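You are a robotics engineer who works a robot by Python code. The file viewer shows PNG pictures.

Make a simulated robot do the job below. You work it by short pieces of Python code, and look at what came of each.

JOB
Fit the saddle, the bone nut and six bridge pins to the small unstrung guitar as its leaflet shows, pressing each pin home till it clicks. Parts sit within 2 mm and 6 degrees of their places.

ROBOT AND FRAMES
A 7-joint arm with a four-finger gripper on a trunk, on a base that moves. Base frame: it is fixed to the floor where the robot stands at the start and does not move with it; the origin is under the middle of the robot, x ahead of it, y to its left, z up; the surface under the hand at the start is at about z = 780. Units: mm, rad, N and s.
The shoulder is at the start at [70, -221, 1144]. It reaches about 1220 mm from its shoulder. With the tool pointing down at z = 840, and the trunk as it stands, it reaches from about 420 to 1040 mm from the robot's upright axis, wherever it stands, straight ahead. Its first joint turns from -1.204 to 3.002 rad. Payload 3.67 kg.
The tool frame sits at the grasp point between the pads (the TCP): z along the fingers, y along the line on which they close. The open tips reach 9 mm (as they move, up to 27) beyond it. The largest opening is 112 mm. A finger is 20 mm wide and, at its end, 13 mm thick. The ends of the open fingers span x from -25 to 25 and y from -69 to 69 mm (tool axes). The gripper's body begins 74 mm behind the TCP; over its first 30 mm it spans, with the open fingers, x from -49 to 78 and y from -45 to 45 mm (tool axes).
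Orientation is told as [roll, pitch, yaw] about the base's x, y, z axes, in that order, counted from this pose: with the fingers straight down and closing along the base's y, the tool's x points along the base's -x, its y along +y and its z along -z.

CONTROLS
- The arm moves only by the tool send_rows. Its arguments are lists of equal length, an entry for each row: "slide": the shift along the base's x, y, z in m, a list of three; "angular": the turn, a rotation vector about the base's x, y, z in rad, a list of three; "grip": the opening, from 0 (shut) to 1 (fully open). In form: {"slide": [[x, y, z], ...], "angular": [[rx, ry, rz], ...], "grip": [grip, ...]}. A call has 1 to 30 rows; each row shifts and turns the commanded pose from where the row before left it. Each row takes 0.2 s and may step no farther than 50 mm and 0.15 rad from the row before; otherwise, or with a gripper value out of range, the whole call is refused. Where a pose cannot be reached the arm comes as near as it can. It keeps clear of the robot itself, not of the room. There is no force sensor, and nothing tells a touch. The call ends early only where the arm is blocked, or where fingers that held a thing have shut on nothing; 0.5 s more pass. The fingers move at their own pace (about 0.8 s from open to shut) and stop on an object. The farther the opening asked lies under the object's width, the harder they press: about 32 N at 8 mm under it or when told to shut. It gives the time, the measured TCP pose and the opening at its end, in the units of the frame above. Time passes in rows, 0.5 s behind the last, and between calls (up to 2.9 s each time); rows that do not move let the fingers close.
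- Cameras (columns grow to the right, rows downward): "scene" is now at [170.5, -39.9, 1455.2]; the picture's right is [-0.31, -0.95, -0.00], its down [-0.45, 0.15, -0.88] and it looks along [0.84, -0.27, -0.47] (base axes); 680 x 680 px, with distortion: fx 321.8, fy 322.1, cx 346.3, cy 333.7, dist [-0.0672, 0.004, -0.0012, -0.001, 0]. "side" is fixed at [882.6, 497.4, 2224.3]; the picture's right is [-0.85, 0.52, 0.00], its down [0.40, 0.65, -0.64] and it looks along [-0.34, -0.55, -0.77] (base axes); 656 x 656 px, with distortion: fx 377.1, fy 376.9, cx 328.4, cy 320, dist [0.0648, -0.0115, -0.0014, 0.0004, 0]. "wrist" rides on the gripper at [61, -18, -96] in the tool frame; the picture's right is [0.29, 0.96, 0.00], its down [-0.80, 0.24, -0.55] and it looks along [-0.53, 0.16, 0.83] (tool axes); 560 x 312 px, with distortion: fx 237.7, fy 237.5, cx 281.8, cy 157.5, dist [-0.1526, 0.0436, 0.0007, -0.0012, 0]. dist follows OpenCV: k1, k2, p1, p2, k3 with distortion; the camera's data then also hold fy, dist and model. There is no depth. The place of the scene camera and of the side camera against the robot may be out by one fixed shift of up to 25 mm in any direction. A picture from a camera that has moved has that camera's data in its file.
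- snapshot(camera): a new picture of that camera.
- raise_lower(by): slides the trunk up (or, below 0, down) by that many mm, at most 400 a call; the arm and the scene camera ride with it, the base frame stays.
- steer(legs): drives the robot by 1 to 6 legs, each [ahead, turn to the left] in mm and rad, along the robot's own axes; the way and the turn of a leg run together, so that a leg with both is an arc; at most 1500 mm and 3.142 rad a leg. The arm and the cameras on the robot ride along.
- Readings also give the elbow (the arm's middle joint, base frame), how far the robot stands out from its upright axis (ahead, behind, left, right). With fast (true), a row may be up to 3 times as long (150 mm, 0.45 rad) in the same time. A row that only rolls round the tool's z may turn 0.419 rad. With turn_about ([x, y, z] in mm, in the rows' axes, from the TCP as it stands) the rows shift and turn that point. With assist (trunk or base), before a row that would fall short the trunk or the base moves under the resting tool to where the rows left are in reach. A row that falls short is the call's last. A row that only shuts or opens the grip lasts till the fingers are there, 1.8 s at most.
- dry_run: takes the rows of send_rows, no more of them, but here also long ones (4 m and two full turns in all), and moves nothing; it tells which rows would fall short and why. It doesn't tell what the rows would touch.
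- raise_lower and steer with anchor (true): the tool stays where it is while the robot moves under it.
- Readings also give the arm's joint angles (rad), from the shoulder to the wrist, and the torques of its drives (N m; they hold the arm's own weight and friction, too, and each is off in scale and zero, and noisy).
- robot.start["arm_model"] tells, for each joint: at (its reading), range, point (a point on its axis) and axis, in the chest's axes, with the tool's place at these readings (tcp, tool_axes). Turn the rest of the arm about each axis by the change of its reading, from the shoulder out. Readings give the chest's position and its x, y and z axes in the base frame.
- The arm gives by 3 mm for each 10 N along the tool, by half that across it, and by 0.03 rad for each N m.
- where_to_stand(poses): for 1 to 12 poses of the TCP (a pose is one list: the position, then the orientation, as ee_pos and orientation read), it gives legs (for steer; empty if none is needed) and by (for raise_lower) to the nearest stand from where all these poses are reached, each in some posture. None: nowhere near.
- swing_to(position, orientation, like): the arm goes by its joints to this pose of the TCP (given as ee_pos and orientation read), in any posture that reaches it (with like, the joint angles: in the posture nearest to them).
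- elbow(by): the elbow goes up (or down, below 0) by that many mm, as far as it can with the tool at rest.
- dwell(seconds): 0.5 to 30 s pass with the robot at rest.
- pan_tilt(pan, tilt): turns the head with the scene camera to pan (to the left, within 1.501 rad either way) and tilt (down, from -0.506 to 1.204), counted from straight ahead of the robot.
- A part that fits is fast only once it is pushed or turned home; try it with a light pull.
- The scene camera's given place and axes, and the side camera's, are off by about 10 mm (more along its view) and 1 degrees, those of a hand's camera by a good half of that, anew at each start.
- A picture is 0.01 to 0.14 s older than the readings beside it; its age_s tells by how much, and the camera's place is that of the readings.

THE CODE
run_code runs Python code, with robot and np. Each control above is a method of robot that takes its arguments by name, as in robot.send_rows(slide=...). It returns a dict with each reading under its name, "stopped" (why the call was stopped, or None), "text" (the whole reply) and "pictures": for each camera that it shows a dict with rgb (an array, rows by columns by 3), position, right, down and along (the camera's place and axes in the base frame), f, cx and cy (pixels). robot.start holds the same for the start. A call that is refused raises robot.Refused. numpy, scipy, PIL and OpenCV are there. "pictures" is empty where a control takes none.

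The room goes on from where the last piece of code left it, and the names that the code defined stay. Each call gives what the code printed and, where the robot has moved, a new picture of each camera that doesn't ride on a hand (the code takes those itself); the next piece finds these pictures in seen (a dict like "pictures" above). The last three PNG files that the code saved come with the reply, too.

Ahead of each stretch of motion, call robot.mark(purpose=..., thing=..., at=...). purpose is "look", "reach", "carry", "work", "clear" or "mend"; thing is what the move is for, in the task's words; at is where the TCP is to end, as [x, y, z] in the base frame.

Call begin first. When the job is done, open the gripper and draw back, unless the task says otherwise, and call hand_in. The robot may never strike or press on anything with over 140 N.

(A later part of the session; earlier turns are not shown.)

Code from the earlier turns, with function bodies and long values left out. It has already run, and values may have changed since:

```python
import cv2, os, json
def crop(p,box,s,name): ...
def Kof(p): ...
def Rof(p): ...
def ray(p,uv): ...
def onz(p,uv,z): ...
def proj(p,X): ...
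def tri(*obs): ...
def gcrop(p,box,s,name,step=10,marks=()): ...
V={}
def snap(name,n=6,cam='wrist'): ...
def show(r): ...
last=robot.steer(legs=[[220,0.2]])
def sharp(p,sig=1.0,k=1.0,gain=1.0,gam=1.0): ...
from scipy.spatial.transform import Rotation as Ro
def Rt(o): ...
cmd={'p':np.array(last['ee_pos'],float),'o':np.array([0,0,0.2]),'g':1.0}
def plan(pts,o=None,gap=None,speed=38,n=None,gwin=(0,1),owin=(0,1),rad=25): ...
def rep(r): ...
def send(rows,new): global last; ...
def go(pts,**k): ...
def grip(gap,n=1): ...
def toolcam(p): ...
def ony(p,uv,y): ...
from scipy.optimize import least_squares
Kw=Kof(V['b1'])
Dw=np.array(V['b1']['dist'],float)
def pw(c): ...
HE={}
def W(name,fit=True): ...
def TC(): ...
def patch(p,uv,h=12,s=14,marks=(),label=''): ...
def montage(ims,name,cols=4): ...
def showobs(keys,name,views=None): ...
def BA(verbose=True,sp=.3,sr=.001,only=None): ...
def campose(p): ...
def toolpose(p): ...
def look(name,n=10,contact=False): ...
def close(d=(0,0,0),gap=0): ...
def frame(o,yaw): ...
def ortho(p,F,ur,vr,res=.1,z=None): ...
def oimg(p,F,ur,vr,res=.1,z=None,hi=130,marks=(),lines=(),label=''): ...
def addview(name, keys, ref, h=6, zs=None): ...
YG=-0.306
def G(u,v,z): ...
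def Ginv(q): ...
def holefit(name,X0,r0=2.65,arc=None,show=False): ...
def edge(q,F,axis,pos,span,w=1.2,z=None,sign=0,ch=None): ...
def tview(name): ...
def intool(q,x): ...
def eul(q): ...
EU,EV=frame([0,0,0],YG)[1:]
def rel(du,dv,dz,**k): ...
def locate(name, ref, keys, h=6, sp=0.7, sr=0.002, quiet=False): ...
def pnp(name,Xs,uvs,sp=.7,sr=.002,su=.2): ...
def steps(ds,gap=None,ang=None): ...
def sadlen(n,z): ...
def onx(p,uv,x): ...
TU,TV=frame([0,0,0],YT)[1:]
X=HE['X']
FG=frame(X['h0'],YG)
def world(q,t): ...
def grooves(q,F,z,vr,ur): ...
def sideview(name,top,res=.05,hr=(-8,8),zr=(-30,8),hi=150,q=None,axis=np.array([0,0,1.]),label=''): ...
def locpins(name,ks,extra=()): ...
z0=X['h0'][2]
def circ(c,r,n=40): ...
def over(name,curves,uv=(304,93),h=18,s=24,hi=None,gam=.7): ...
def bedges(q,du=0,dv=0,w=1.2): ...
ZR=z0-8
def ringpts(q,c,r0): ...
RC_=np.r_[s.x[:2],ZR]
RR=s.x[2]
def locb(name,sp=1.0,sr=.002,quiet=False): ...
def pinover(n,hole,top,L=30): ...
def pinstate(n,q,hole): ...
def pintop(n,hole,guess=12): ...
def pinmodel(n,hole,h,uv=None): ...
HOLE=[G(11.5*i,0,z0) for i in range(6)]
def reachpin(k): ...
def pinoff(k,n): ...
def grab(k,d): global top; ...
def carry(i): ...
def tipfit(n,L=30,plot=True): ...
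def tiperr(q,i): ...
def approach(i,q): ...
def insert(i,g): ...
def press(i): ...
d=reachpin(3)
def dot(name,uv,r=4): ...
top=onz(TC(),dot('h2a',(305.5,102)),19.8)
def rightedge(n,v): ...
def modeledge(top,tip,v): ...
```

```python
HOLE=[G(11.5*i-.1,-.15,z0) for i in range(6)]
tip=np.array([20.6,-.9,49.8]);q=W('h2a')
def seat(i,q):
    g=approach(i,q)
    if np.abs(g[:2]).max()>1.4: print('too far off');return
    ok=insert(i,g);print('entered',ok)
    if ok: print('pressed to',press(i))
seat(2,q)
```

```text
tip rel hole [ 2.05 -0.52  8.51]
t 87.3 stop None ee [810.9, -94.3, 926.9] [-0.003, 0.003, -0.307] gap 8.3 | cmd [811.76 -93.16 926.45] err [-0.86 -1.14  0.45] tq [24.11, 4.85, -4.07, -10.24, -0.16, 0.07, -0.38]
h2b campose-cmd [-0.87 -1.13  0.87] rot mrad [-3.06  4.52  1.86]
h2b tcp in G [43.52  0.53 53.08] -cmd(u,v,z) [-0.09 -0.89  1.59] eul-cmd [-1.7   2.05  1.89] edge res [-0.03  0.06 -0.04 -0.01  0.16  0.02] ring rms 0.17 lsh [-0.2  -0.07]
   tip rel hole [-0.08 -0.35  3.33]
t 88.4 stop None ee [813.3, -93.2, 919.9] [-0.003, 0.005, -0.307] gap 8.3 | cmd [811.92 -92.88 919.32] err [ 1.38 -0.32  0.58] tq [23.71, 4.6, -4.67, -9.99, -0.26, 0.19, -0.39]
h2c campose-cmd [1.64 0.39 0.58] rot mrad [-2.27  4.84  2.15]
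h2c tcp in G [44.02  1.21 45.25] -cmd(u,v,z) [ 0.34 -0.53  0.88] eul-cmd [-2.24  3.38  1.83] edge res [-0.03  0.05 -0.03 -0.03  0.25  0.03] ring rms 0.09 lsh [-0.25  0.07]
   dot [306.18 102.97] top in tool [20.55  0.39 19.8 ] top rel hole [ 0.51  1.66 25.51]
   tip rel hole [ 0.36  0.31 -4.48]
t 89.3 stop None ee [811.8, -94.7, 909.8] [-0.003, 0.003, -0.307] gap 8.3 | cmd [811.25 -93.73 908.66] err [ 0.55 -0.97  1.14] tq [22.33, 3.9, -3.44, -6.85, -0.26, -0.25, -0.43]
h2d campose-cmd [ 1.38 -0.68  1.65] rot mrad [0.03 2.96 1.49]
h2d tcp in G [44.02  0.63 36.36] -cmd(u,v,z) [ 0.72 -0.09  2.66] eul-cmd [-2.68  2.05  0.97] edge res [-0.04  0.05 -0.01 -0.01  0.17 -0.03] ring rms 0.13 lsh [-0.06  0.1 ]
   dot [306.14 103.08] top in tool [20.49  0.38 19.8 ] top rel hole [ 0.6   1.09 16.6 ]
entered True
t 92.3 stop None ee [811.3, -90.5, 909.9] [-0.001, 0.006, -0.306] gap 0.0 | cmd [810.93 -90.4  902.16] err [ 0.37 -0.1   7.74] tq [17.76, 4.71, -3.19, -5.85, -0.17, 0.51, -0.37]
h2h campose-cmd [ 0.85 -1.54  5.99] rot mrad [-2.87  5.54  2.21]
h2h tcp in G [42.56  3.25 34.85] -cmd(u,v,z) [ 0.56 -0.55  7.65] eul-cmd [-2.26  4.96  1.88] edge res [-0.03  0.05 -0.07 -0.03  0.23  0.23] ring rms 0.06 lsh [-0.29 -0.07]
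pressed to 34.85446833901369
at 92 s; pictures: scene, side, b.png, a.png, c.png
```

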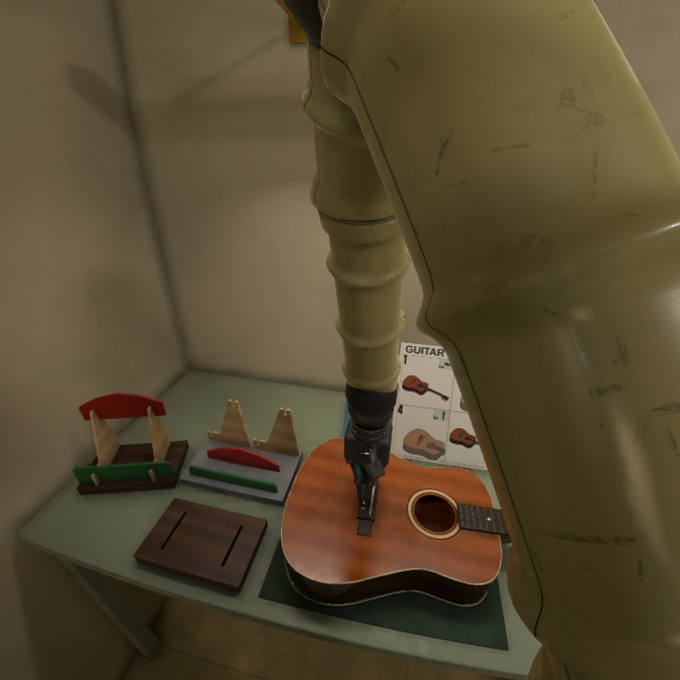

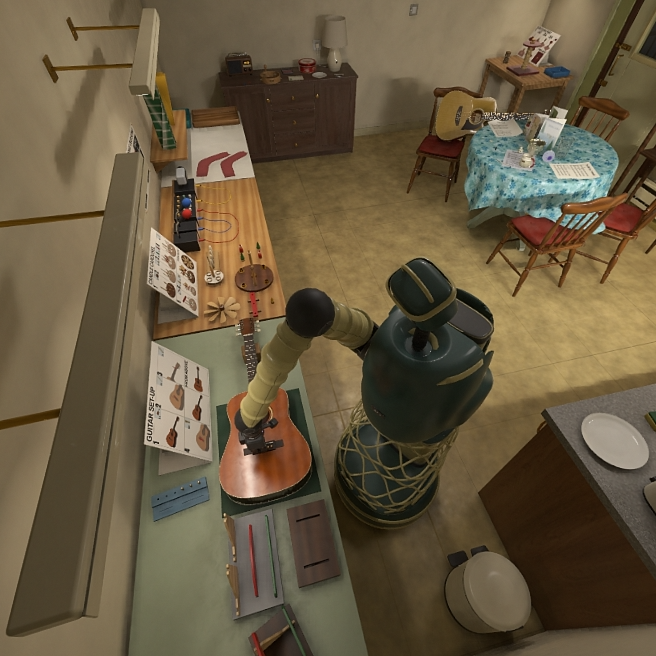

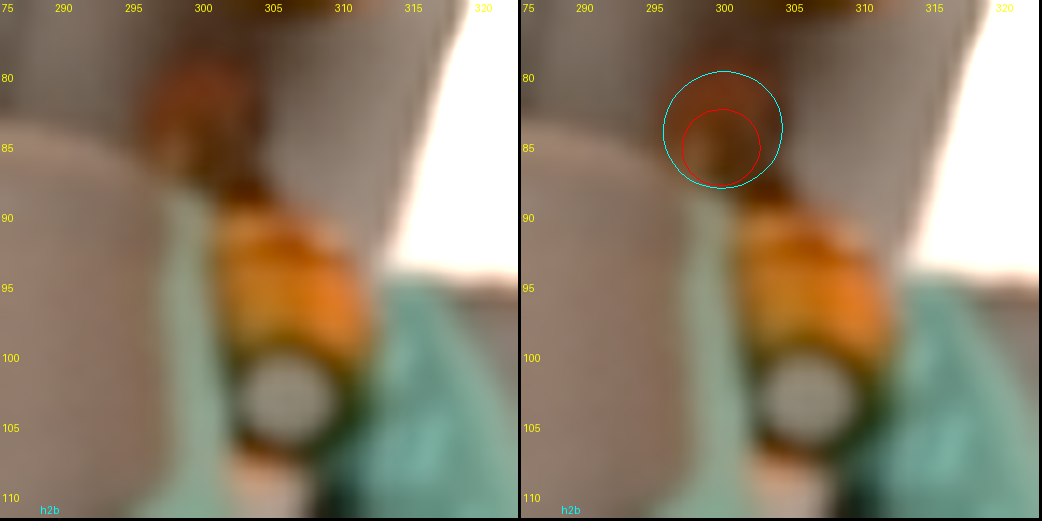

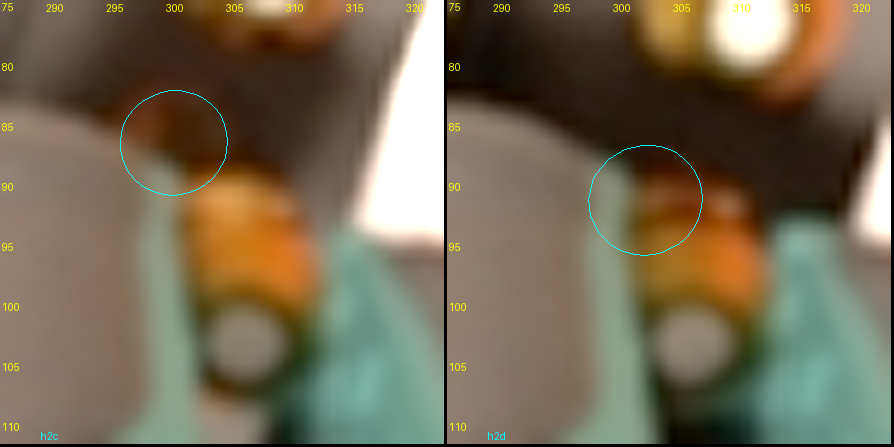

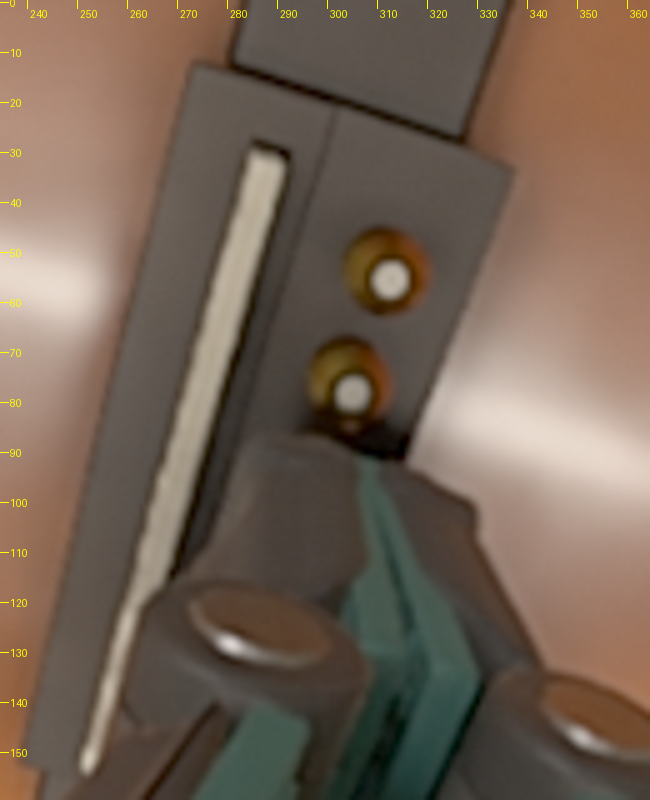

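```python
DOT={}
def learn(j,views):
    P_=[onz(W(n),dot(n,proj(W(n),HOLE[j]+[0,0,8.7])[0],3),z0+8.7) for n in views];DOT[j]=np.mean(P_,0);print('dot',j,Ginv(DOT[j]),'sd',np.std(P_,0))
learn(0,['h1a','h1b','h1c','h1h','h2a','h2b','h2c','h2h']);learn(1,['h2a','h2b','h2c','h2h'])
locb_old=locb
def locb(name,sp=1.0,sr=.002,quiet=False):
    HE['cam'].pop(name,None);t,R=toolpose(V[name]);x=np.zeros(6);ut=Ginv(t)[0]
    def cam(x): Rr=Ro.from_rotvec(x[3:]).as_matrix()@R;return t+x[:3]+Rr@HE['C'],Rr@HE['RC']
    nrm=lambda uv:np.c_[cv2.undistortPointsIter(np.array(uv,float)[:,None],Kw,Dw,None,None,(3,100,1e-9))[:,0],np.ones(len(uv))]
    for it in range(3):
        q=W(name);js=[j for j in DOT if 8<proj(q,DOT[j])[0,1]<81];DX=np.array([DOT[j] for j in js]);DU=np.array([dot(name,proj(q,DOT[j])[0],4) for j in js])
        a0=max(-10,ut-50);sp_=(a0,a0+10);ev=[(9.9,0),(-23.5,2)]
        eu=nrm([proj(q,G(a0+5,edge(q,FG,'v',v,sp_,w=2 if it==0 else 1,z=z0,sign=1,ch=ch),z0))[0] for v,ch in ev]);ru=nrm(ringpts(q,RC_,RR))
        F=frame(X['lsh'],0);a=ortho(W('b2'),F,(-12,12),(-12,12),.15)[0];b=ortho(q,F,(-21,21),(-21,21),.15)[0]
        _,mx,_,l=cv2.minMaxLoc(cv2.matchTemplate(b,a,cv2.TM_CCOEFF_NORMED));lu=proj(q,X['lsh']+[l[0]*.15-9,9-l[1]*.15,0])[0]
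        def f(x):
            c,Rc=cam(x);d=eu@Rc.T;P1=c+d*((z0-c[2])/d[:,2:]);d=ru@Rc.T;P2=c+d*((ZR-c[2])/d[:,2:])
            return np.r_[((P1-X['h0'])@EV-[9.9,-23.5])/[.12,.25],(pw((DX-c)@Rc)-DU).ravel()/.12,(np.linalg.norm(P2-RC_,axis=1)-RR)/.12,(pw((X['lsh']-c)@Rc)[0]-lu)/(.4 if mx>.9 else 99),x[:3]/sp,x[3:]/sr]
        s=least_squares(f,x,x_scale=[1,1,1,.003,.003,.003],loss='soft_l1');x=s.x;HE['cam'][name]=cam(x)
    q=W(name);g=Ginv(q['tp']);e=q['tp']-V[name]['cmd'];k=2+2*len(js)
    if not quiet:print(name,'tcp in G',g,'-cmd',np.array([e@EU,e@EV,e[2]]),'eul-cmd',(eul(q)-V[name]['cmdo'])*1e3,'edge',s.fun[:2]*[.12,.25],'dots',js,s.fun[2:k]*.12,'ring %.2f'%np.std(s.fun[k:-8]*.12))
    return q
for n in('h2a','h2d','h2h'):locb(n)
OFFT={2:(.9,-1.3,-.4),1:(.8,-1.2,-.3),0:(.7,-1.1,-.3)}
d=reachpin(2);print(d)
```

```text
dot 0 [-0.   -0.08  8.7 ] sd [0.08 0.05 0.  ]
dot 1 [11.65  0.07  8.7 ] sd [0.03 0.06 0.  ]
h2a tcp in G [45.71  0.42 58.03] -cmd [-0.1  -0.48  0.03] eul-cmd [-2.2   1.51  1.44] edge [-0.03 -0.06] dots [0, 1] [ 0.03  0.03 -0.07 -0.06] ring 0.09
h2d tcp in G [44.06  0.69 36.23] -cmd [ 0.75 -0.03  2.53] eul-cmd [-3.6   2.2   0.73] edge [-0.02 -0.08] dots [0, 1] [ 0.08  0.07 -0.1  -0.1 ] ring 0.13
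h2h tcp in G [42.57  3.36 34.72] -cmd [ 0.57 -0.44  7.52] eul-cmd [-3.41  5.    1.59] edge [0.02 0.17] dots [0, 1] [-0.03 -0.07  0.06  0.06] ring 0.04
t 95.6 stop None ee [1116.3, -143.2, 833.7] [0.001, -0.003, -0.182] gap 20.1 | cmd [1115.15 -144.1   833.26] err [1.15 0.9  0.44] tq [36.87, -3.38, -5.2, -16.43, -0.15, 0.18, -0.39]
q2a campose-cmd [ 2.34 -0.15 -0.75] rot mrad [-1.77 -2.03  1.05]
q2a tcp [1117.99 -144.16  830.64] -cmd [ 2.83 -0.07 -2.62] eul-cmd [-0.2  -2.61  0.23] res px [0.92 0.36]
pin top in tool [22.72 -1.55 17.72]
[-1.96 -1.12  2.28]
at 96 s; pictures: scene, side, a.png
```

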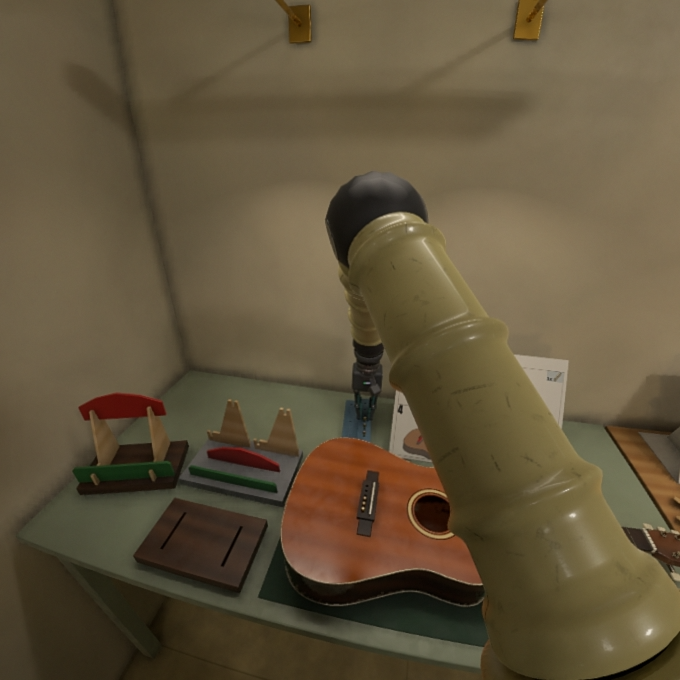

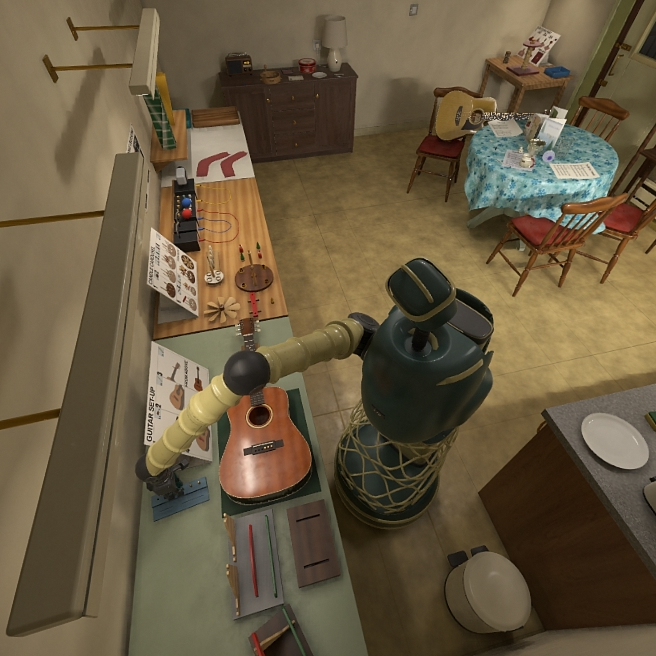

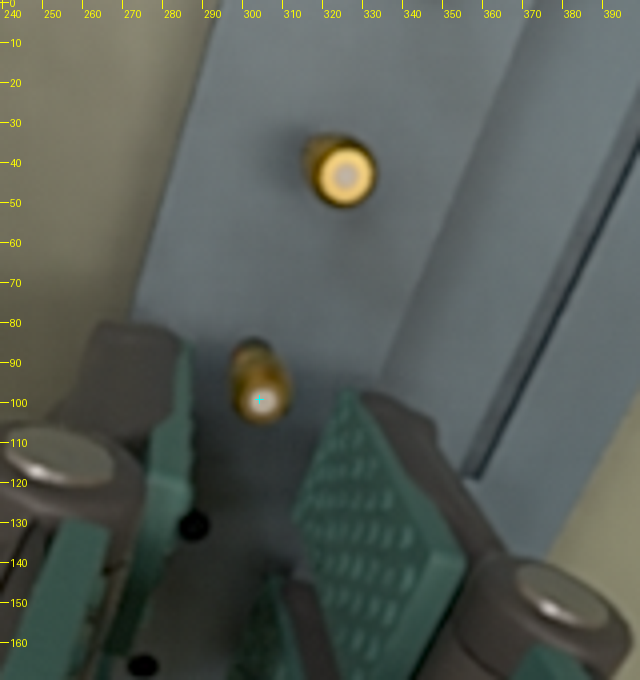

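```python
def dot0(name,uv,r=5):
    b=V[name]['f32'][...,2];u,v=uv
    for _ in range(3):
        u0,v0=int(round(u)),int(round(v));w_=b[max(v0-r,0):v0+r+1,u0-r:u0+r+1];yy,xx=np.mgrid[max(v0-r,0):v0+r+1,u0-r:u0+r+1]
        wt=np.clip(w_-(.6*w_.max()+.4*w_.min()),0,None);u,v=(wt*xx).sum()/wt.sum(),(wt*yy).sum()/wt.sum()
    return (float(u),float(v))
def locpins(name,ks,extra=()):
    q=W(name,fit=False);Xs=[];uvs=[]
    for k in ks:
        uv=proj(q,X[k])[0]
        if 6<uv[1]<300: Xs.append(X[k]);uvs.append(dot0(name,uv,6))
    print(np.array(uvs).tolist());return pnp(name,Xs,uvs,sp=.7,sr=.0015,su=.3)
d=pinoff(2,'q2a');print(d)
for n in('q5a','q4a','q3a','q2a'):print(n,onz(TC(),dot0(n,(306,101),6),20),onz(TC(),dot0(n,(327,45),7),20))
```

```text
[[305.23742142366325, 99.8594406128318], [326.22616410804756, 43.20876295221365]]
q2a tcp [1117.11 -145.01  832.67] -cmd [ 1.96 -0.91 -0.59] eul-cmd [-0.24 -2.76  1.35] res px [0.18 0.25]
pin top in tool [22.02 -0.54 19.75]
[-1.09 -0.25  0.25]
q5a [20.15 -0.32 20.  ] [48.25 -0.23 20.  ]
q4a [21.3   2.34 20.  ] [49.62  2.25 20.  ]
q3a [20.42 -0.43 20.  ] [48.71 -0.38 20.  ]
q2a [21.89 -0.57 20.  ] [50.18 -0.32 20.  ]
at 96 s; pictures: none, as the robot has not moved
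```

```python
def grab(k,d):
    global top
    close(d*.75 if abs(d@TV)>.55 or np.linalg.norm(d)>.9 else (0,0,0))
    n='q%db'%k;p=look(n,contact=True);uv=dot(n,(306,101),4);top=onz(TC(),uv,19.8);print('held top',top);return p
def carry(i):
    robot.mark(purpose='carry',thing='bridge pin',at=G(11.5*i+top[0],0,z0+36).tolist())
    c=cmd['p'];e=G(11.5*i+top[0]+3.8,1.2,z0+58)
    go([c+[0,0,65],c*[1,1,0]+[-45 if c[0]>1075 else -25,10,950],e+35*EU+[0,0,19],e],o=[0,0,YG],owin=(.25,.85),speed=36,rad=45)
    n='h%da'%i;p=look(n);q=locb(n);pinstate(n,q,HOLE[i])
    for j in range(max(0,i-3),i):pintop(n,HOLE[j],9)
    learn(i-1,[n]);c,r,uv=holefit(n,HOLE[i]);print('hole',Ginv(c),r)
    if np.linalg.norm(c-HOLE[i])<.5:HOLE[i]=c
    gcrop(sharp(p,gam=.6),(245,0,365,130),5,'c.png',step=10)
    return q
p=grab(2,d)
if 7.6<last['finger_gap']<8.7 and 19<top[0]<23:
    q=carry(3);tip=tipfit('h3a')
```

```text
t 96.2 stop None ee [1114.7, -144.6, 834.0] [0.001, -0.002, -0.182] gap 8.4 | cmd [1114.34 -144.28  833.45] err [ 0.36 -0.32  0.55] tq [36.79, -3.95, -5.1, -16.92, -0.2, 0.06, -0.35]
q2b campose-cmd [ 0.45 -0.6  -0.71] rot mrad [-2.37 -0.9   1.42]
held top [20.84  0.24 19.8 ]
t 99.3 stop None ee [827.6, -100.1, 932.2] [0.004, -0.002, -0.305] gap 8.4 | cmd [826.49 -98.04 932.96] err [ 1.11 -2.06 -0.76] tq [24.22, 3.8, -4.67, -11.6, -0.21, 0.13, -0.39]
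h3a campose-cmd [ 1.43 -2.38 -0.93] rot mrad [ 2.84 -2.18  1.79]
h3a tcp in G [61.14 -0.79 58.48] -cmd [ 2.   -1.99  0.48] eul-cmd [ 2.14 -1.08  0.56] edge [-0.06 -0.25] dots [0, 1] [-0.03 -0.02 -0.01  0.04] ring 0.12
   dot [306.09 102.35] top in tool [20.84  0.23 19.8 ] top rel hole [ 5.92 -0.37 38.66]
   pin top over bridge 9.12 (if on the hole axis; miss 0.12) [325.95  17.11]
   pin top over bridge 10.25 (if on the hole axis; miss 0.14) [318.89  38.21]
   pin top over bridge 10.09 (if on the hole axis; miss 0.35) [311.58  58.23]
dot 2 [23.36 -0.13  8.7 ] sd [0. 0. 0.]
hole [34.47 -0.2   0.  ] 2.763229652467749
tip in tool [21.08 -0.27 49.8 ] rms 1.1109187136806933
at 99 s; pictures: scene, side, c.png, a.png
```

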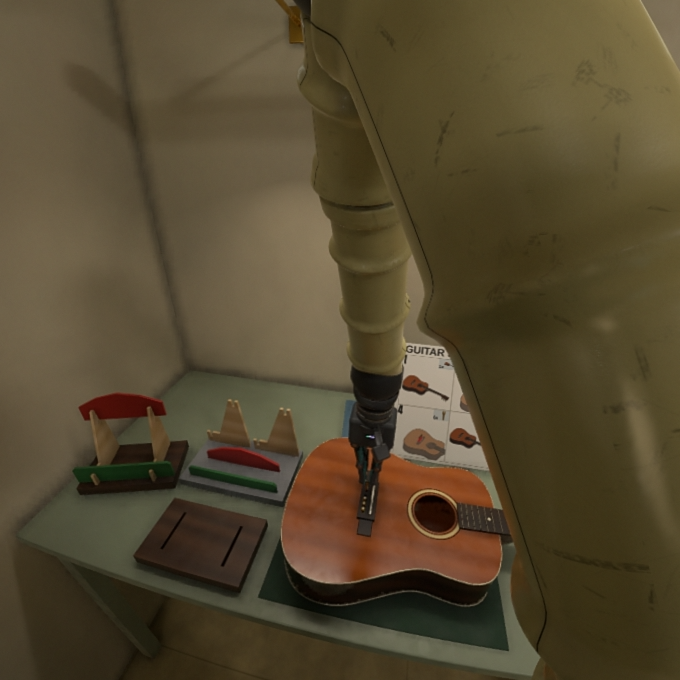

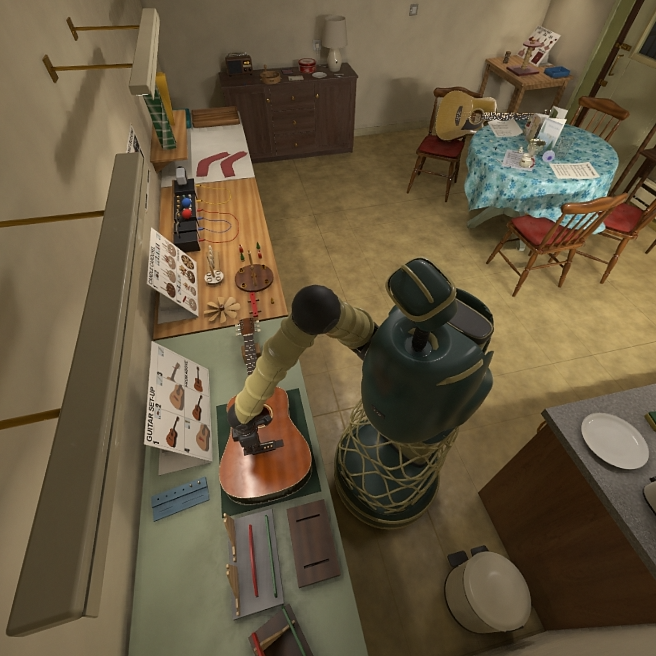

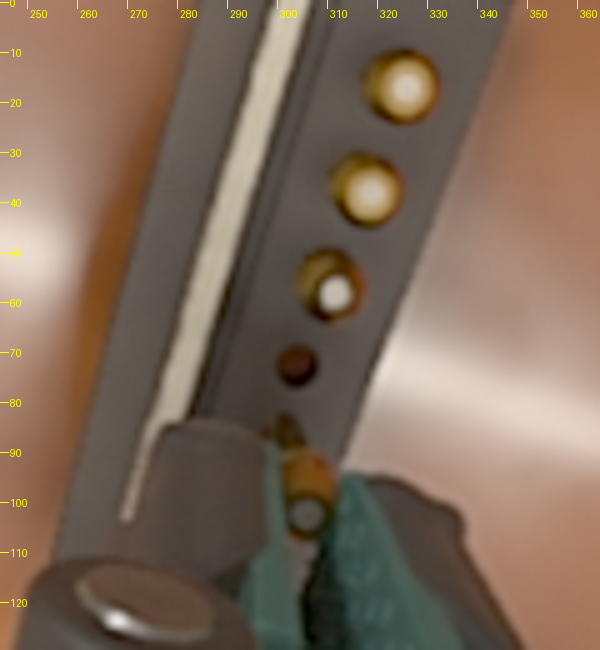

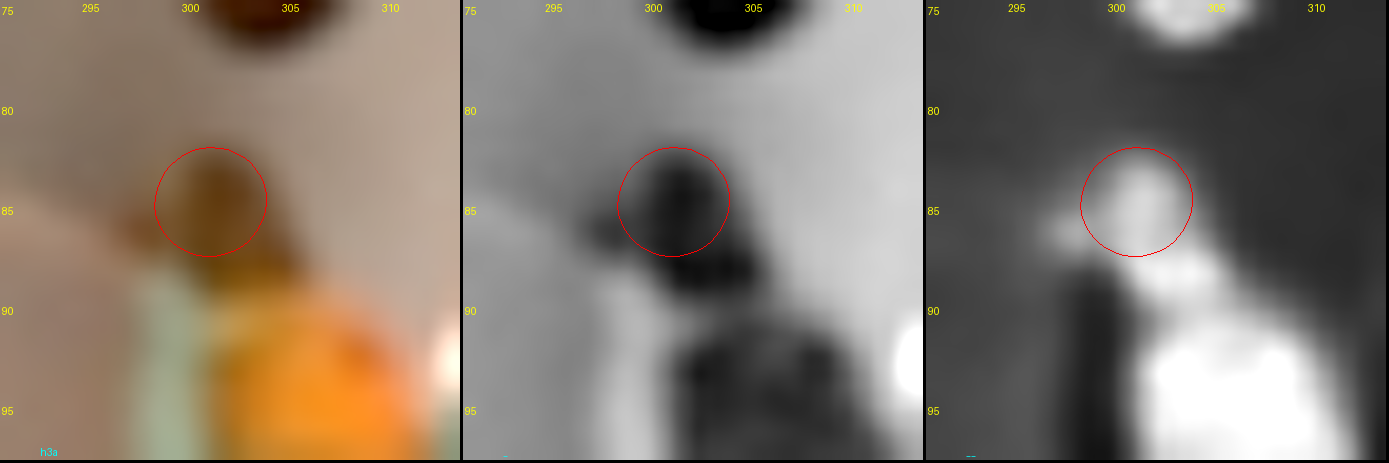

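```python
def approach(i,q):
    g=tiperr(q,i);e=q['tp']-cmd['p'];e=np.array([e@EU,e@EV]);c=-g[:2]+.8*(e-[.3,-.7])
    dz=1.6-g[2]
    steps([(c[0]*.55,c[1]*.55,dz*.3),(c[0]*.45,c[1]*.45,dz*.45),(0,0,dz*.25)])
    n='h%db'%i;look(n);q=locb(n);g=tiperr(q,i)
    montage([over(n,[],hi=80,s=12),over(n,[(proj(q,circ(HOLE[i],2.65)),'cyan'),(proj(TC(),circ(tip,1.7)),'red')],hi=80,s=12)],'b.png')
    return g
seat(3,q)
```

```text
tip rel hole [ 5.64 -0.76  8.66]
t 100.2 stop None ee [823.2, -97.4, 926.0] [0.004, -0.002, -0.305] gap 8.4 | cmd [822.33 -97.02 925.9 ] err [ 0.87 -0.38  0.1 ] tq [24.12, 3.92, -4.35, -11.2, -0.14, 0.2, -0.37]
h3b campose-cmd [-0.17 -2.84 -0.61] rot mrad [ 1.24 -1.53  2.07]
h3b tcp in G [55.6  -0.77 52.24] -cmd [ 0.74 -1.69  1.3 ] eul-cmd [ 2.63 -0.27  0.16] edge [-0.07 -0.29] dots [0, 1, 2] [ 0.05 -0.12 -0.02  0.04 -0.14  0.06] ring 0.07
   tip rel hole [ 0.06 -0.7   2.44]
t 101.3 stop None ee [822.2, -96.9, 920.2] [0.004, -0.002, -0.305] gap 8.4 | cmd [822.47 -96.4  919.67] err [-0.27 -0.5   0.53] tq [24.08, 3.77, -4.09, -10.89, -0.17, -0.06, -0.32]
h3c campose-cmd [ 0.34 -0.96  0.46] rot mrad [ 2.4  -2.    0.34]
h3c tcp in G [55.09  0.37 45.23] -cmd [ 0.28 -1.19  0.52] eul-cmd [ 3.07 -1.48  0.47] edge [-0.1  -0.24] dots [0, 1, 2] [-0.06 -0.03  0.08 -0.1  -0.18  0.15] ring 0.17
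   dot [306.15 102.36] top in tool [20.85  0.26 19.8 ] top rel hole [-0.2   0.88 25.4 ]
   tip rel hole [-0.39  0.45 -4.6 ]
t 102.1 stop None ee [823.2, -97.1, 910.8] [0.003, 0.002, -0.303] gap 8.4 | cmd [822.48 -96.93 908.66] err [ 0.72 -0.17  2.14] tq [22.62, 3.56, -3.33, -8.6, -0.15, 0.09, -0.36]
h3d campose-cmd [ 0.26 -0.56  1.89] rot mrad [5.1  0.67 0.52]
h3d tcp in G [54.93  0.6  35.86] -cmd [-0.05 -0.46  2.16] eul-cmd [3.62 0.86 1.6 ] edge [-0.05 -0.22] dots [0, 1, 2] [-0.07 -0.09  0.24 -0.05 -0.38  0.19] ring 0.13
   dot [306.24 102.26] top in tool [20.91  0.29 19.8 ] top rel hole [-0.47  1.12 16.08]
entered True
t 104.9 stop None ee [822.0, -95.0, 908.9] [0.004, 0.005, -0.305] gap 0.0 | cmd [821.9  -93.87 902.16] err [ 0.1  -1.13  6.74] tq [17.25, 4.13, -2.39, -4.72, -0.07, 0.29, -0.3]
h3h campose-cmd [ 0.03 -0.68  7.88] rot mrad [3.4  4.01 3.7 ]
h3h tcp in G [54.27  2.99 34.95] -cmd [ 0.77 -0.81  7.75] eul-cmd [3.65 4.02 2.03] edge [ 0.01 -0.05] dots [0, 1, 2] [ 0.03 -0.03  0.03 -0.04 -0.12  0.09] ring 0.14
pressed to 34.948620553089995
at 105 s; pictures: scene, side, b.png, a.png, c.png
```

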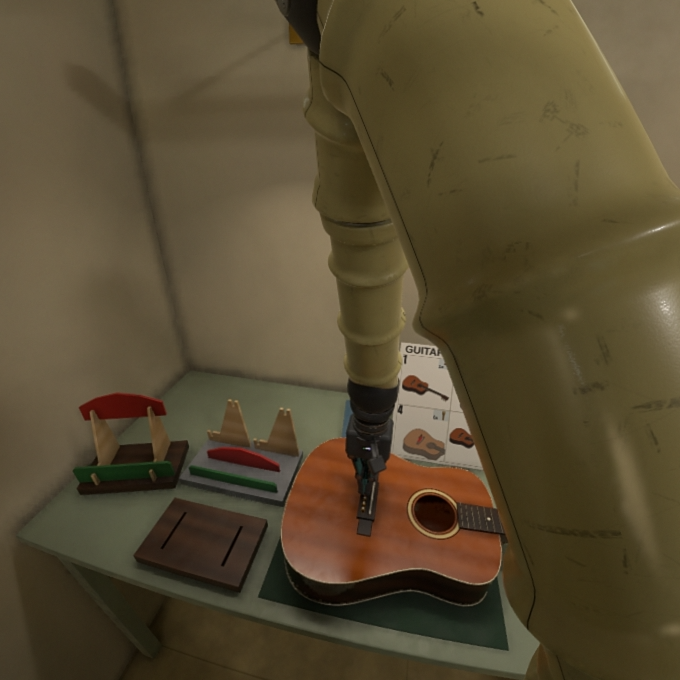

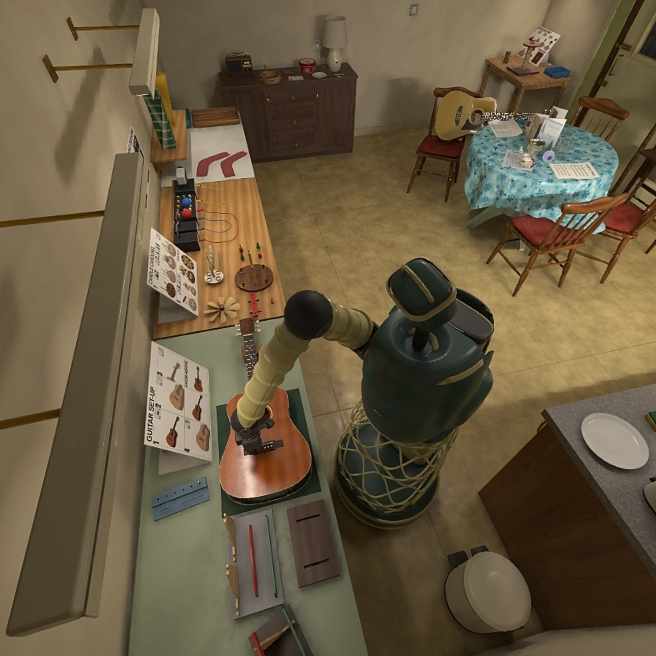

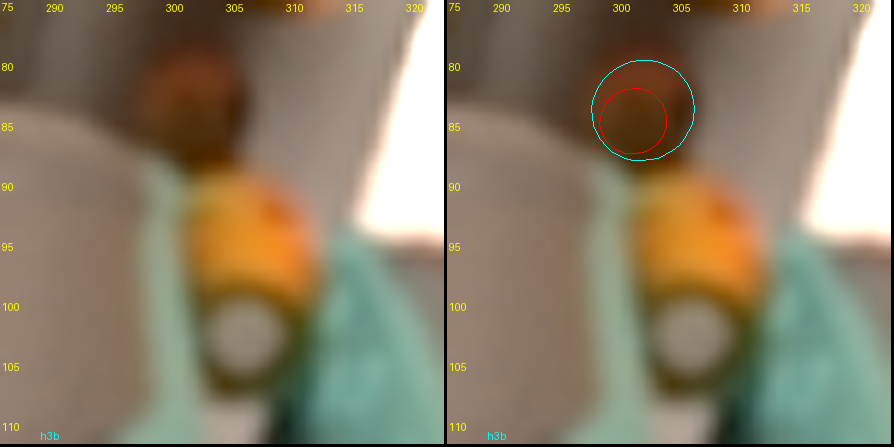

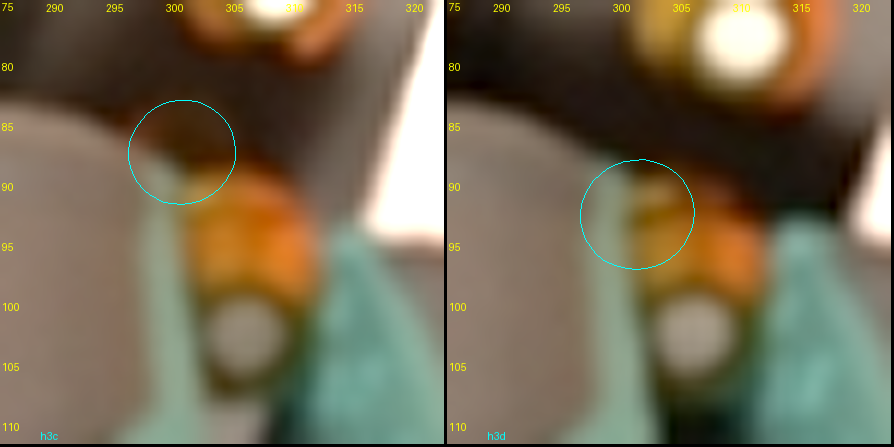

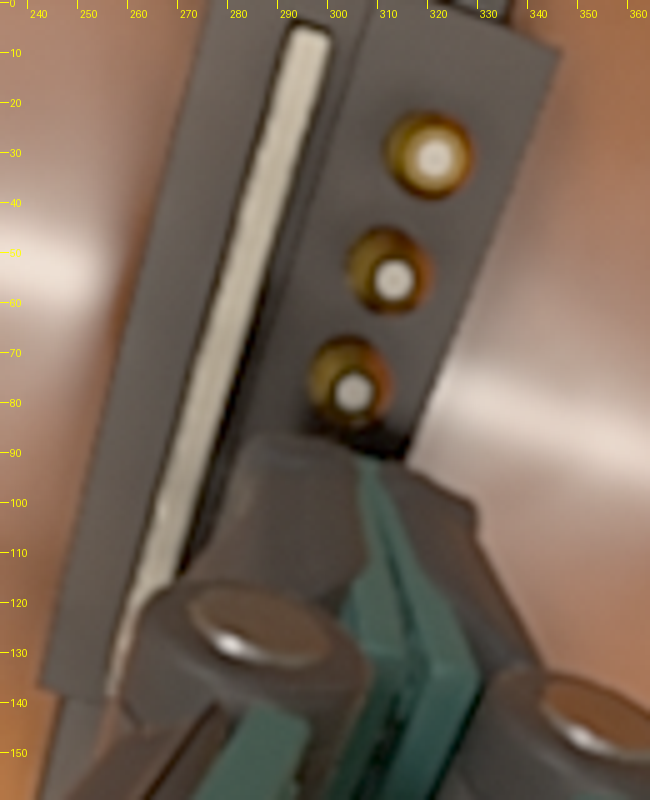

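```python
learn(2,['h3a','h3b','h3c','h3h'])
OFFT={1:(1.3,-1.1,-.4),0:(1.2,-1.0,-.4)}
d=reachpin(1);print(d);os.replace('a.png','b.png')
if np.linalg.norm(d)<1.7:
    p=grab(1,d)
    if 7.6<last['finger_gap']<8.7 and 19<top[0]<23:
        q=carry(4);tip=tipfit('h4a')
```

```text
dot 2 [23.3  -0.09  8.7 ] sd [0.03 0.04 0.  ]
t 108.0 stop None ee [1087.9, -138.7, 834.0] [-0.003, -0.001, -0.182] gap 20.5 | cmd [1087.1  -139.17  833.26] err [0.8  0.47 0.74] tq [36.28, -3.06, -5.41, -15.62, -0.14, 0.19, -0.31]
q1a campose-cmd [0.61 0.49 0.57] rot mrad [-5.56  2.09 -1.71]
[[302.6730567914159, 101.73940068045015], [323.0186892284379, 45.881487561560796]]
q1a tcp [1087.98 -138.84  833.76] -cmd [0.87 0.32 0.5 ] eul-cmd [-4.43 -0.04 -0.17] res px [0.14 0.14]
pin top in tool [20.32 -1.23 20.9 ]
[ 0.46 -1.24 -0.9 ]
t 108.7 stop None ee [1088.6, -138.9, 832.7] [-0.003, -0.001, -0.183] gap 8.0 | cmd [1087.45 -140.1   832.58] err [1.15 1.2  0.12] tq [36.0, -3.17, -5.07, -15.48, -0.14, 0.18, -0.4]
q1b campose-cmd [0.85 1.54 1.13] rot mrad [-2.06  1.17 -0.21]
held top [20.79  0.31 19.8 ]
t 111.6 stop None ee [839.0, -100.3, 933.7] [0.003, -0.001, -0.308] gap 8.0 | cmd [ 837.41 -101.49  932.96] err [1.59 1.19 0.74] tq [24.46, 4.51, -4.47, -12.09, -0.15, 0.04, -0.39]
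h4a campose-cmd [0.58 0.55 0.3 ] rot mrad [-0.84 -0.89 -2.55]
h4a tcp in G [70.7   1.67 59.01] -cmd [0.11 0.47 1.01] eul-cmd [ 0.15 -0.04 -3.39] edge [-0.04  0.06] dots [1, 2] [ 0.04 -0.02 -0.09  0.05] ring 0.19
   dot [306.28 102.42] top in tool [20.84  0.34 19.8 ] top rel hole [ 3.97  2.23 39.21]
   pin top over bridge 9.92 (if on the hole axis; miss 0.28) [320.19  19.55]
   pin top over bridge 10.17 (if on the hole axis; miss 0.29) [313.04  40.34]
   pin top over bridge 9.73 (if on the hole axis; miss 0.27) [306.99  59.49]
dot 3 [34.43  0.14  8.7 ] sd [0. 0. 0.]
hole [45.99 -0.14  0.  ] 2.771244882295717
tip in tool [21.03 -1.33 49.8 ] rms 1.2518449166150503
at 112 s; pictures: scene, side, b.png, c.png, a.png
```

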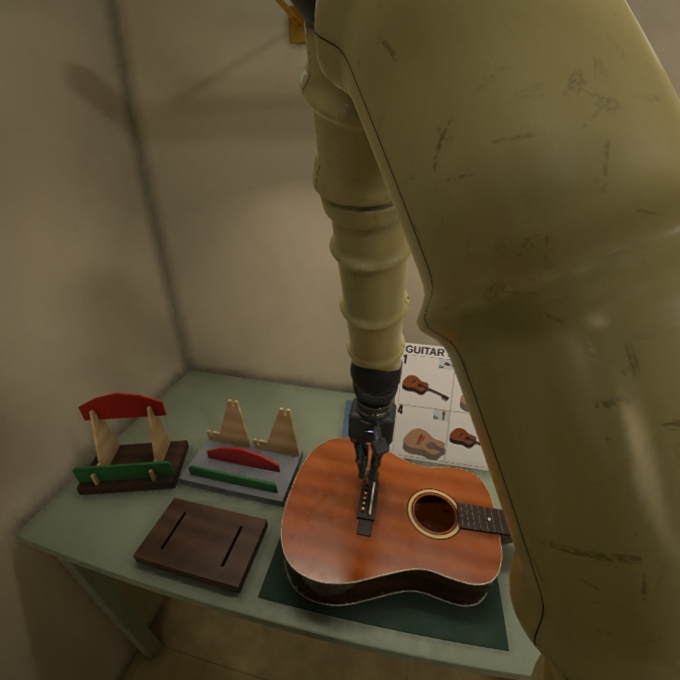

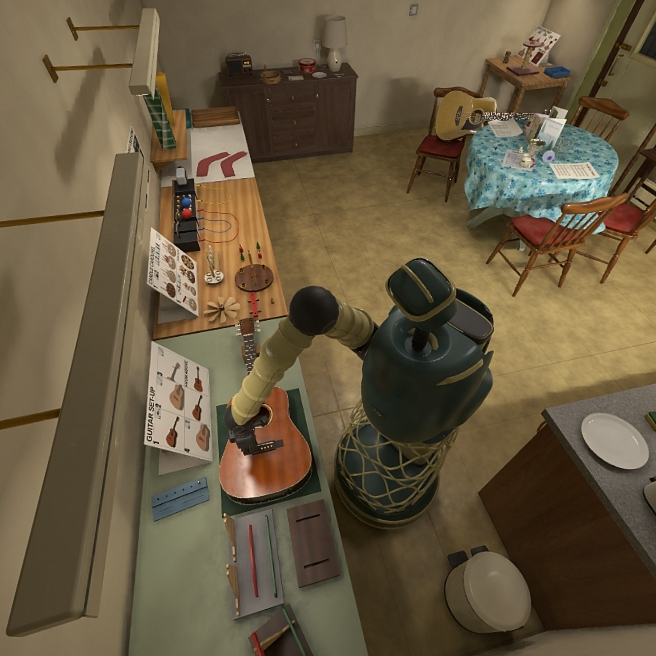

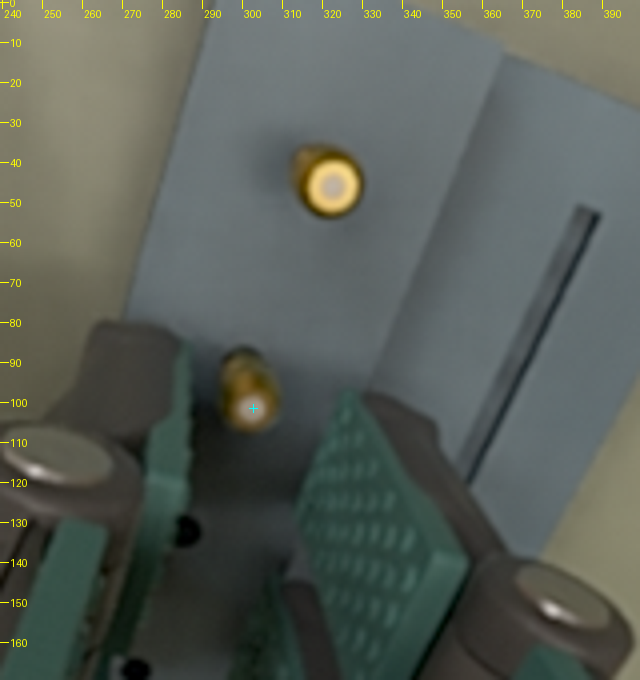

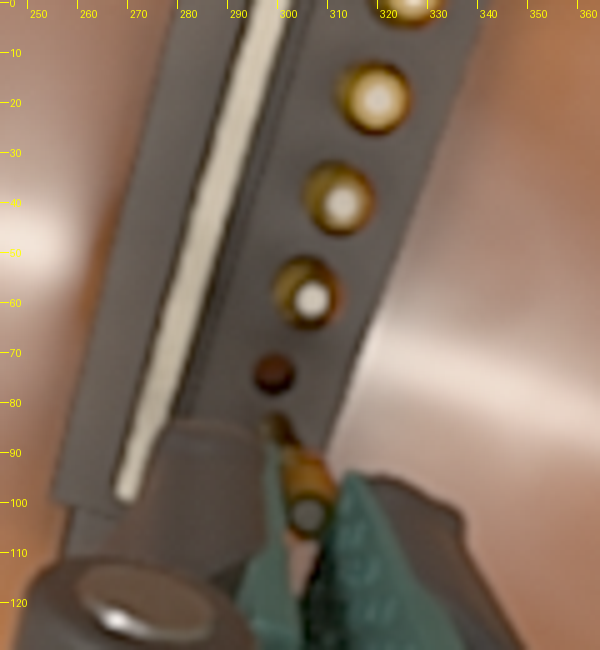

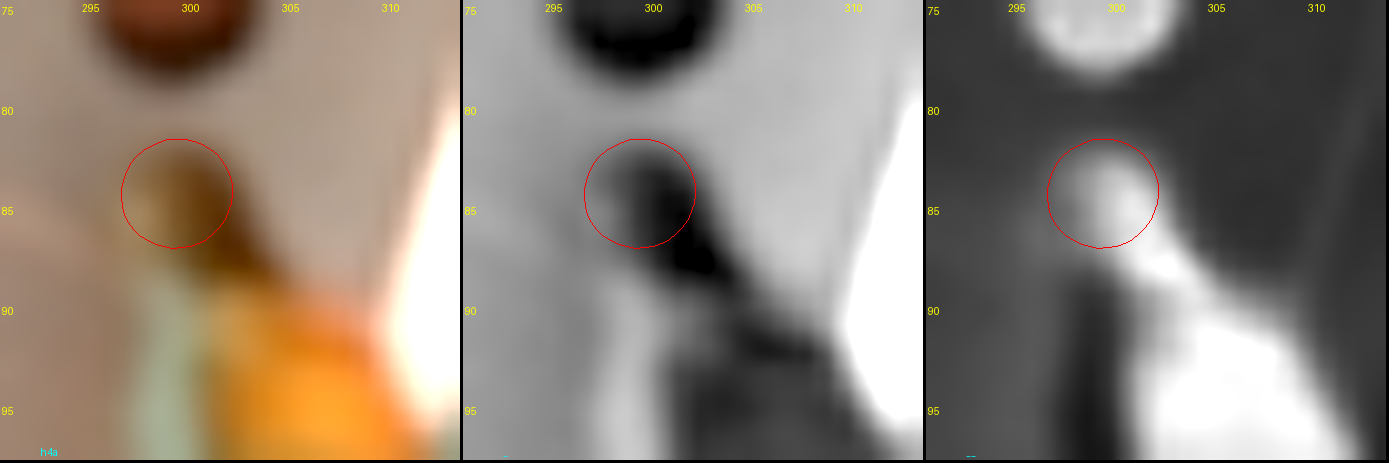

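```python
seat(4,q)
```

```text
tip rel hole [3.68 0.55 9.21]
t 112.5 stop None ee [834.1, -100.2, 926.4] [0.003, 0.001, -0.308] gap 8.0 | cmd [833.87 -99.97 925.35] err [ 0.23 -0.23  1.05] tq [24.21, 2.77, -4.1, -11.21, -0.2, 0.14, -0.35]
h4b campose-cmd [ 0.37 -0.59  1.57] rot mrad [ 1.75 -0.27 -1.98]
h4b tcp in G [67.15  1.52 51.6 ] -cmd [ 0.39 -0.07  1.21] eul-cmd [ 0.7   0.58 -4.11] edge [-0.01 -0.03] dots [1, 2, 3] [ 0.    0.08 -0.13  0.15  0.21 -0.37] ring 0.15
   tip rel hole [0.1  0.44 1.81]
t 113.4 stop None ee [834.6, -100.6, 919.9] [0.003, 0.001, -0.308] gap 8.0 | cmd [ 833.66 -100.33  919.74] err [ 0.94 -0.27  0.16] tq [25.02, 3.69, -4.06, -11.07, -0.19, 0.21, -0.38]
h4c campose-cmd [ 1.3  -0.84 -0.47] rot mrad [ 0.88  0.47 -2.29]
h4c tcp in G [67.08  1.13 45.36] -cmd [ 0.41 -0.05  0.58] eul-cmd [ 0.51  0.68 -4.02] edge [-0.06 -0.13] dots [1, 2, 3] [-0.03  0.05 -0.12  0.11  0.18 -0.2 ] ring 0.11
   dot [306.28 102.39] top in tool [20.85  0.33 19.8 ] top rel hole [ 0.22  1.69 25.57]
   tip rel hole [ 0.02  0.05 -4.43]
t 114.5 stop None ee [833.8, -101.5, 911.4] [0.003, 0.001, -0.308] gap 8.0 | cmd [ 833.14 -101.31  908.66] err [ 0.66 -0.19  2.74] tq [23.35, 3.55, -3.86, -9.08, -0.25, 0.02, -0.36]
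h4d campose-cmd [ 1.11 -0.35  1.37] rot mrad [ 0.67 -0.47 -1.81]
h4d tcp in G [66.6   0.53 35.66] -cmd [0.14 0.44 1.96] eul-cmd [ 0.81 -0.3  -2.94] edge [-0.06 -0.13] dots [1, 2, 3] [-0.08 -0.02 -0.03  0.16  0.08 -0.13] ring 0.08
   dot [306.24 102.27] top in tool [20.9   0.29 19.8 ] top rel hole [-0.28  1.04 15.86]
entered True
t 117.6 stop None ee [833.2, -97.9, 909.3] [-0.001, 0.009, -0.31] gap 0.0 | cmd [832.86 -97.33 902.16] err [ 0.34 -0.57  7.14] tq [18.01, 4.81, -3.09, -5.63, -0.17, 0.52, -0.32]
h4h campose-cmd [ 0.25 -0.32  8.28] rot mrad [ 2.03 10.38 -2.26]
h4h tcp in G [65.49  4.03 34.36] -cmd [0.49 0.23 7.16] eul-cmd [-1.81  9.68 -3.49] edge [0.07 0.35] dots [1, 2, 3] [ 0.08  0.02 -0.29  0.19  0.22 -0.17] ring 0.09
pressed to 34.36116657354296
at 118 s; pictures: scene, side, b.png, a.png, c.png
```

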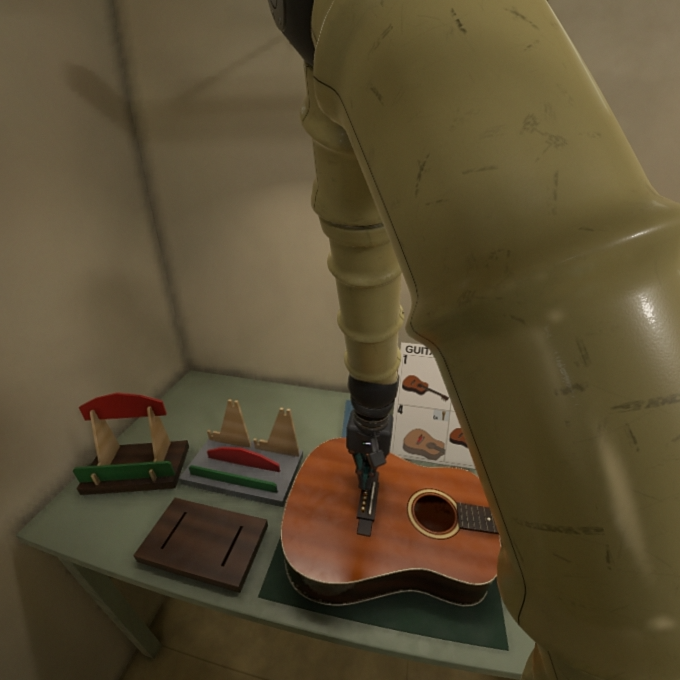

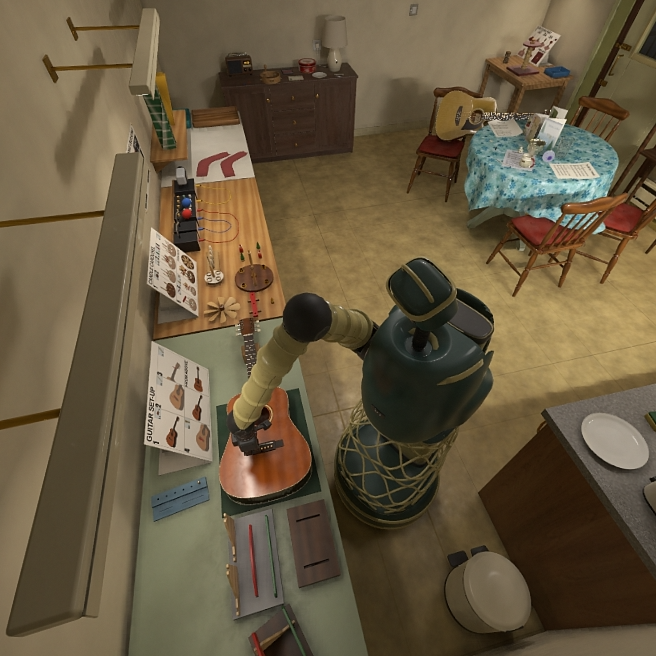

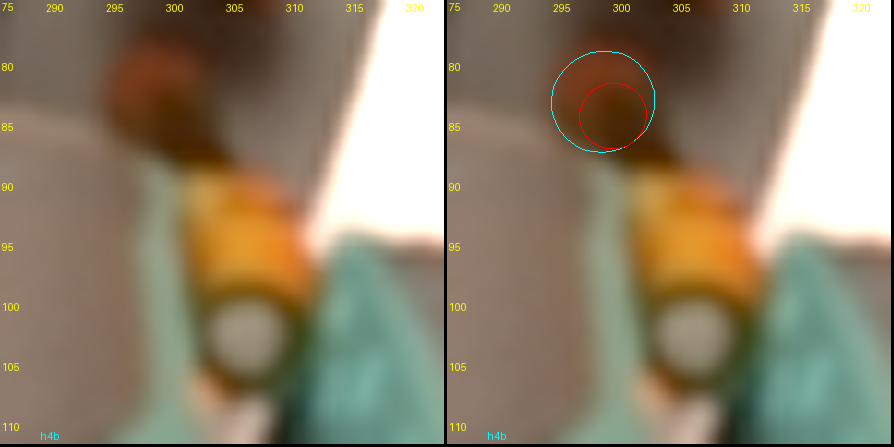

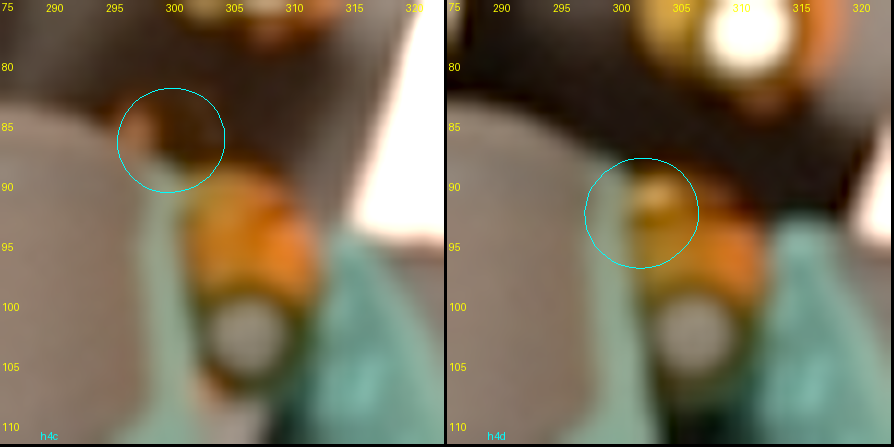

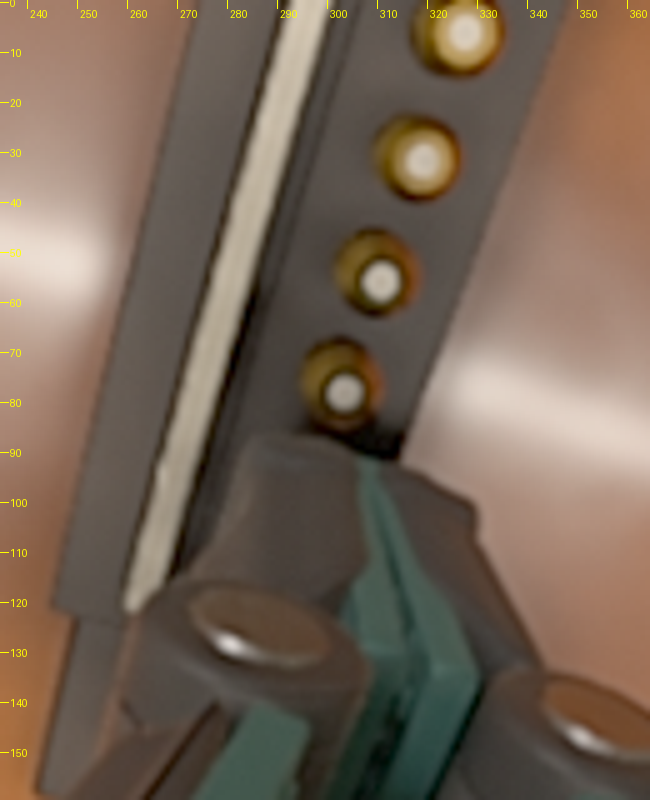

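```python
learn(3,['h4a','h4b','h4c','h4h'])
OFFT={0:(1.0,-.4,0)}
d=reachpin(0);print(d);os.replace('a.png','b.png')
if np.linalg.norm(d)<1.9:
    p=grab(0,d)
    if 7.6<last['finger_gap']<8.7 and 19<top[0]<23:
        q=carry(5);tip=tipfit('h5a')
```

```text
dot 3 [34.55  0.09  8.7 ] sd [0.07 0.05 0.  ]
t 120.5 stop None ee [1059.3, -135.4, 834.3] [0.0, 0.001, -0.181] gap 20.1 | cmd [1059.67 -134.68  832.87] err [-0.37 -0.72  1.43] tq [34.95, -2.64, -4.91, -14.29, -0.17, 0.22, -0.42]
q0a campose-cmd [ 0.23 -0.53  1.65] rot mrad [-2.57  1.    2.93]
[[305.77844112769486, 103.14759535655058]]
q0a tcp [1059.46 -135.36  834.36] -cmd [-0.2  -0.68  1.49] eul-cmd [-1.36  0.77  2.47] res px [0.01]
pin top in tool [19.85  0.57 21.5 ]
[ 1.25  0.45 -1.5 ]
at 120 s; pictures: scene, side, b.png
```

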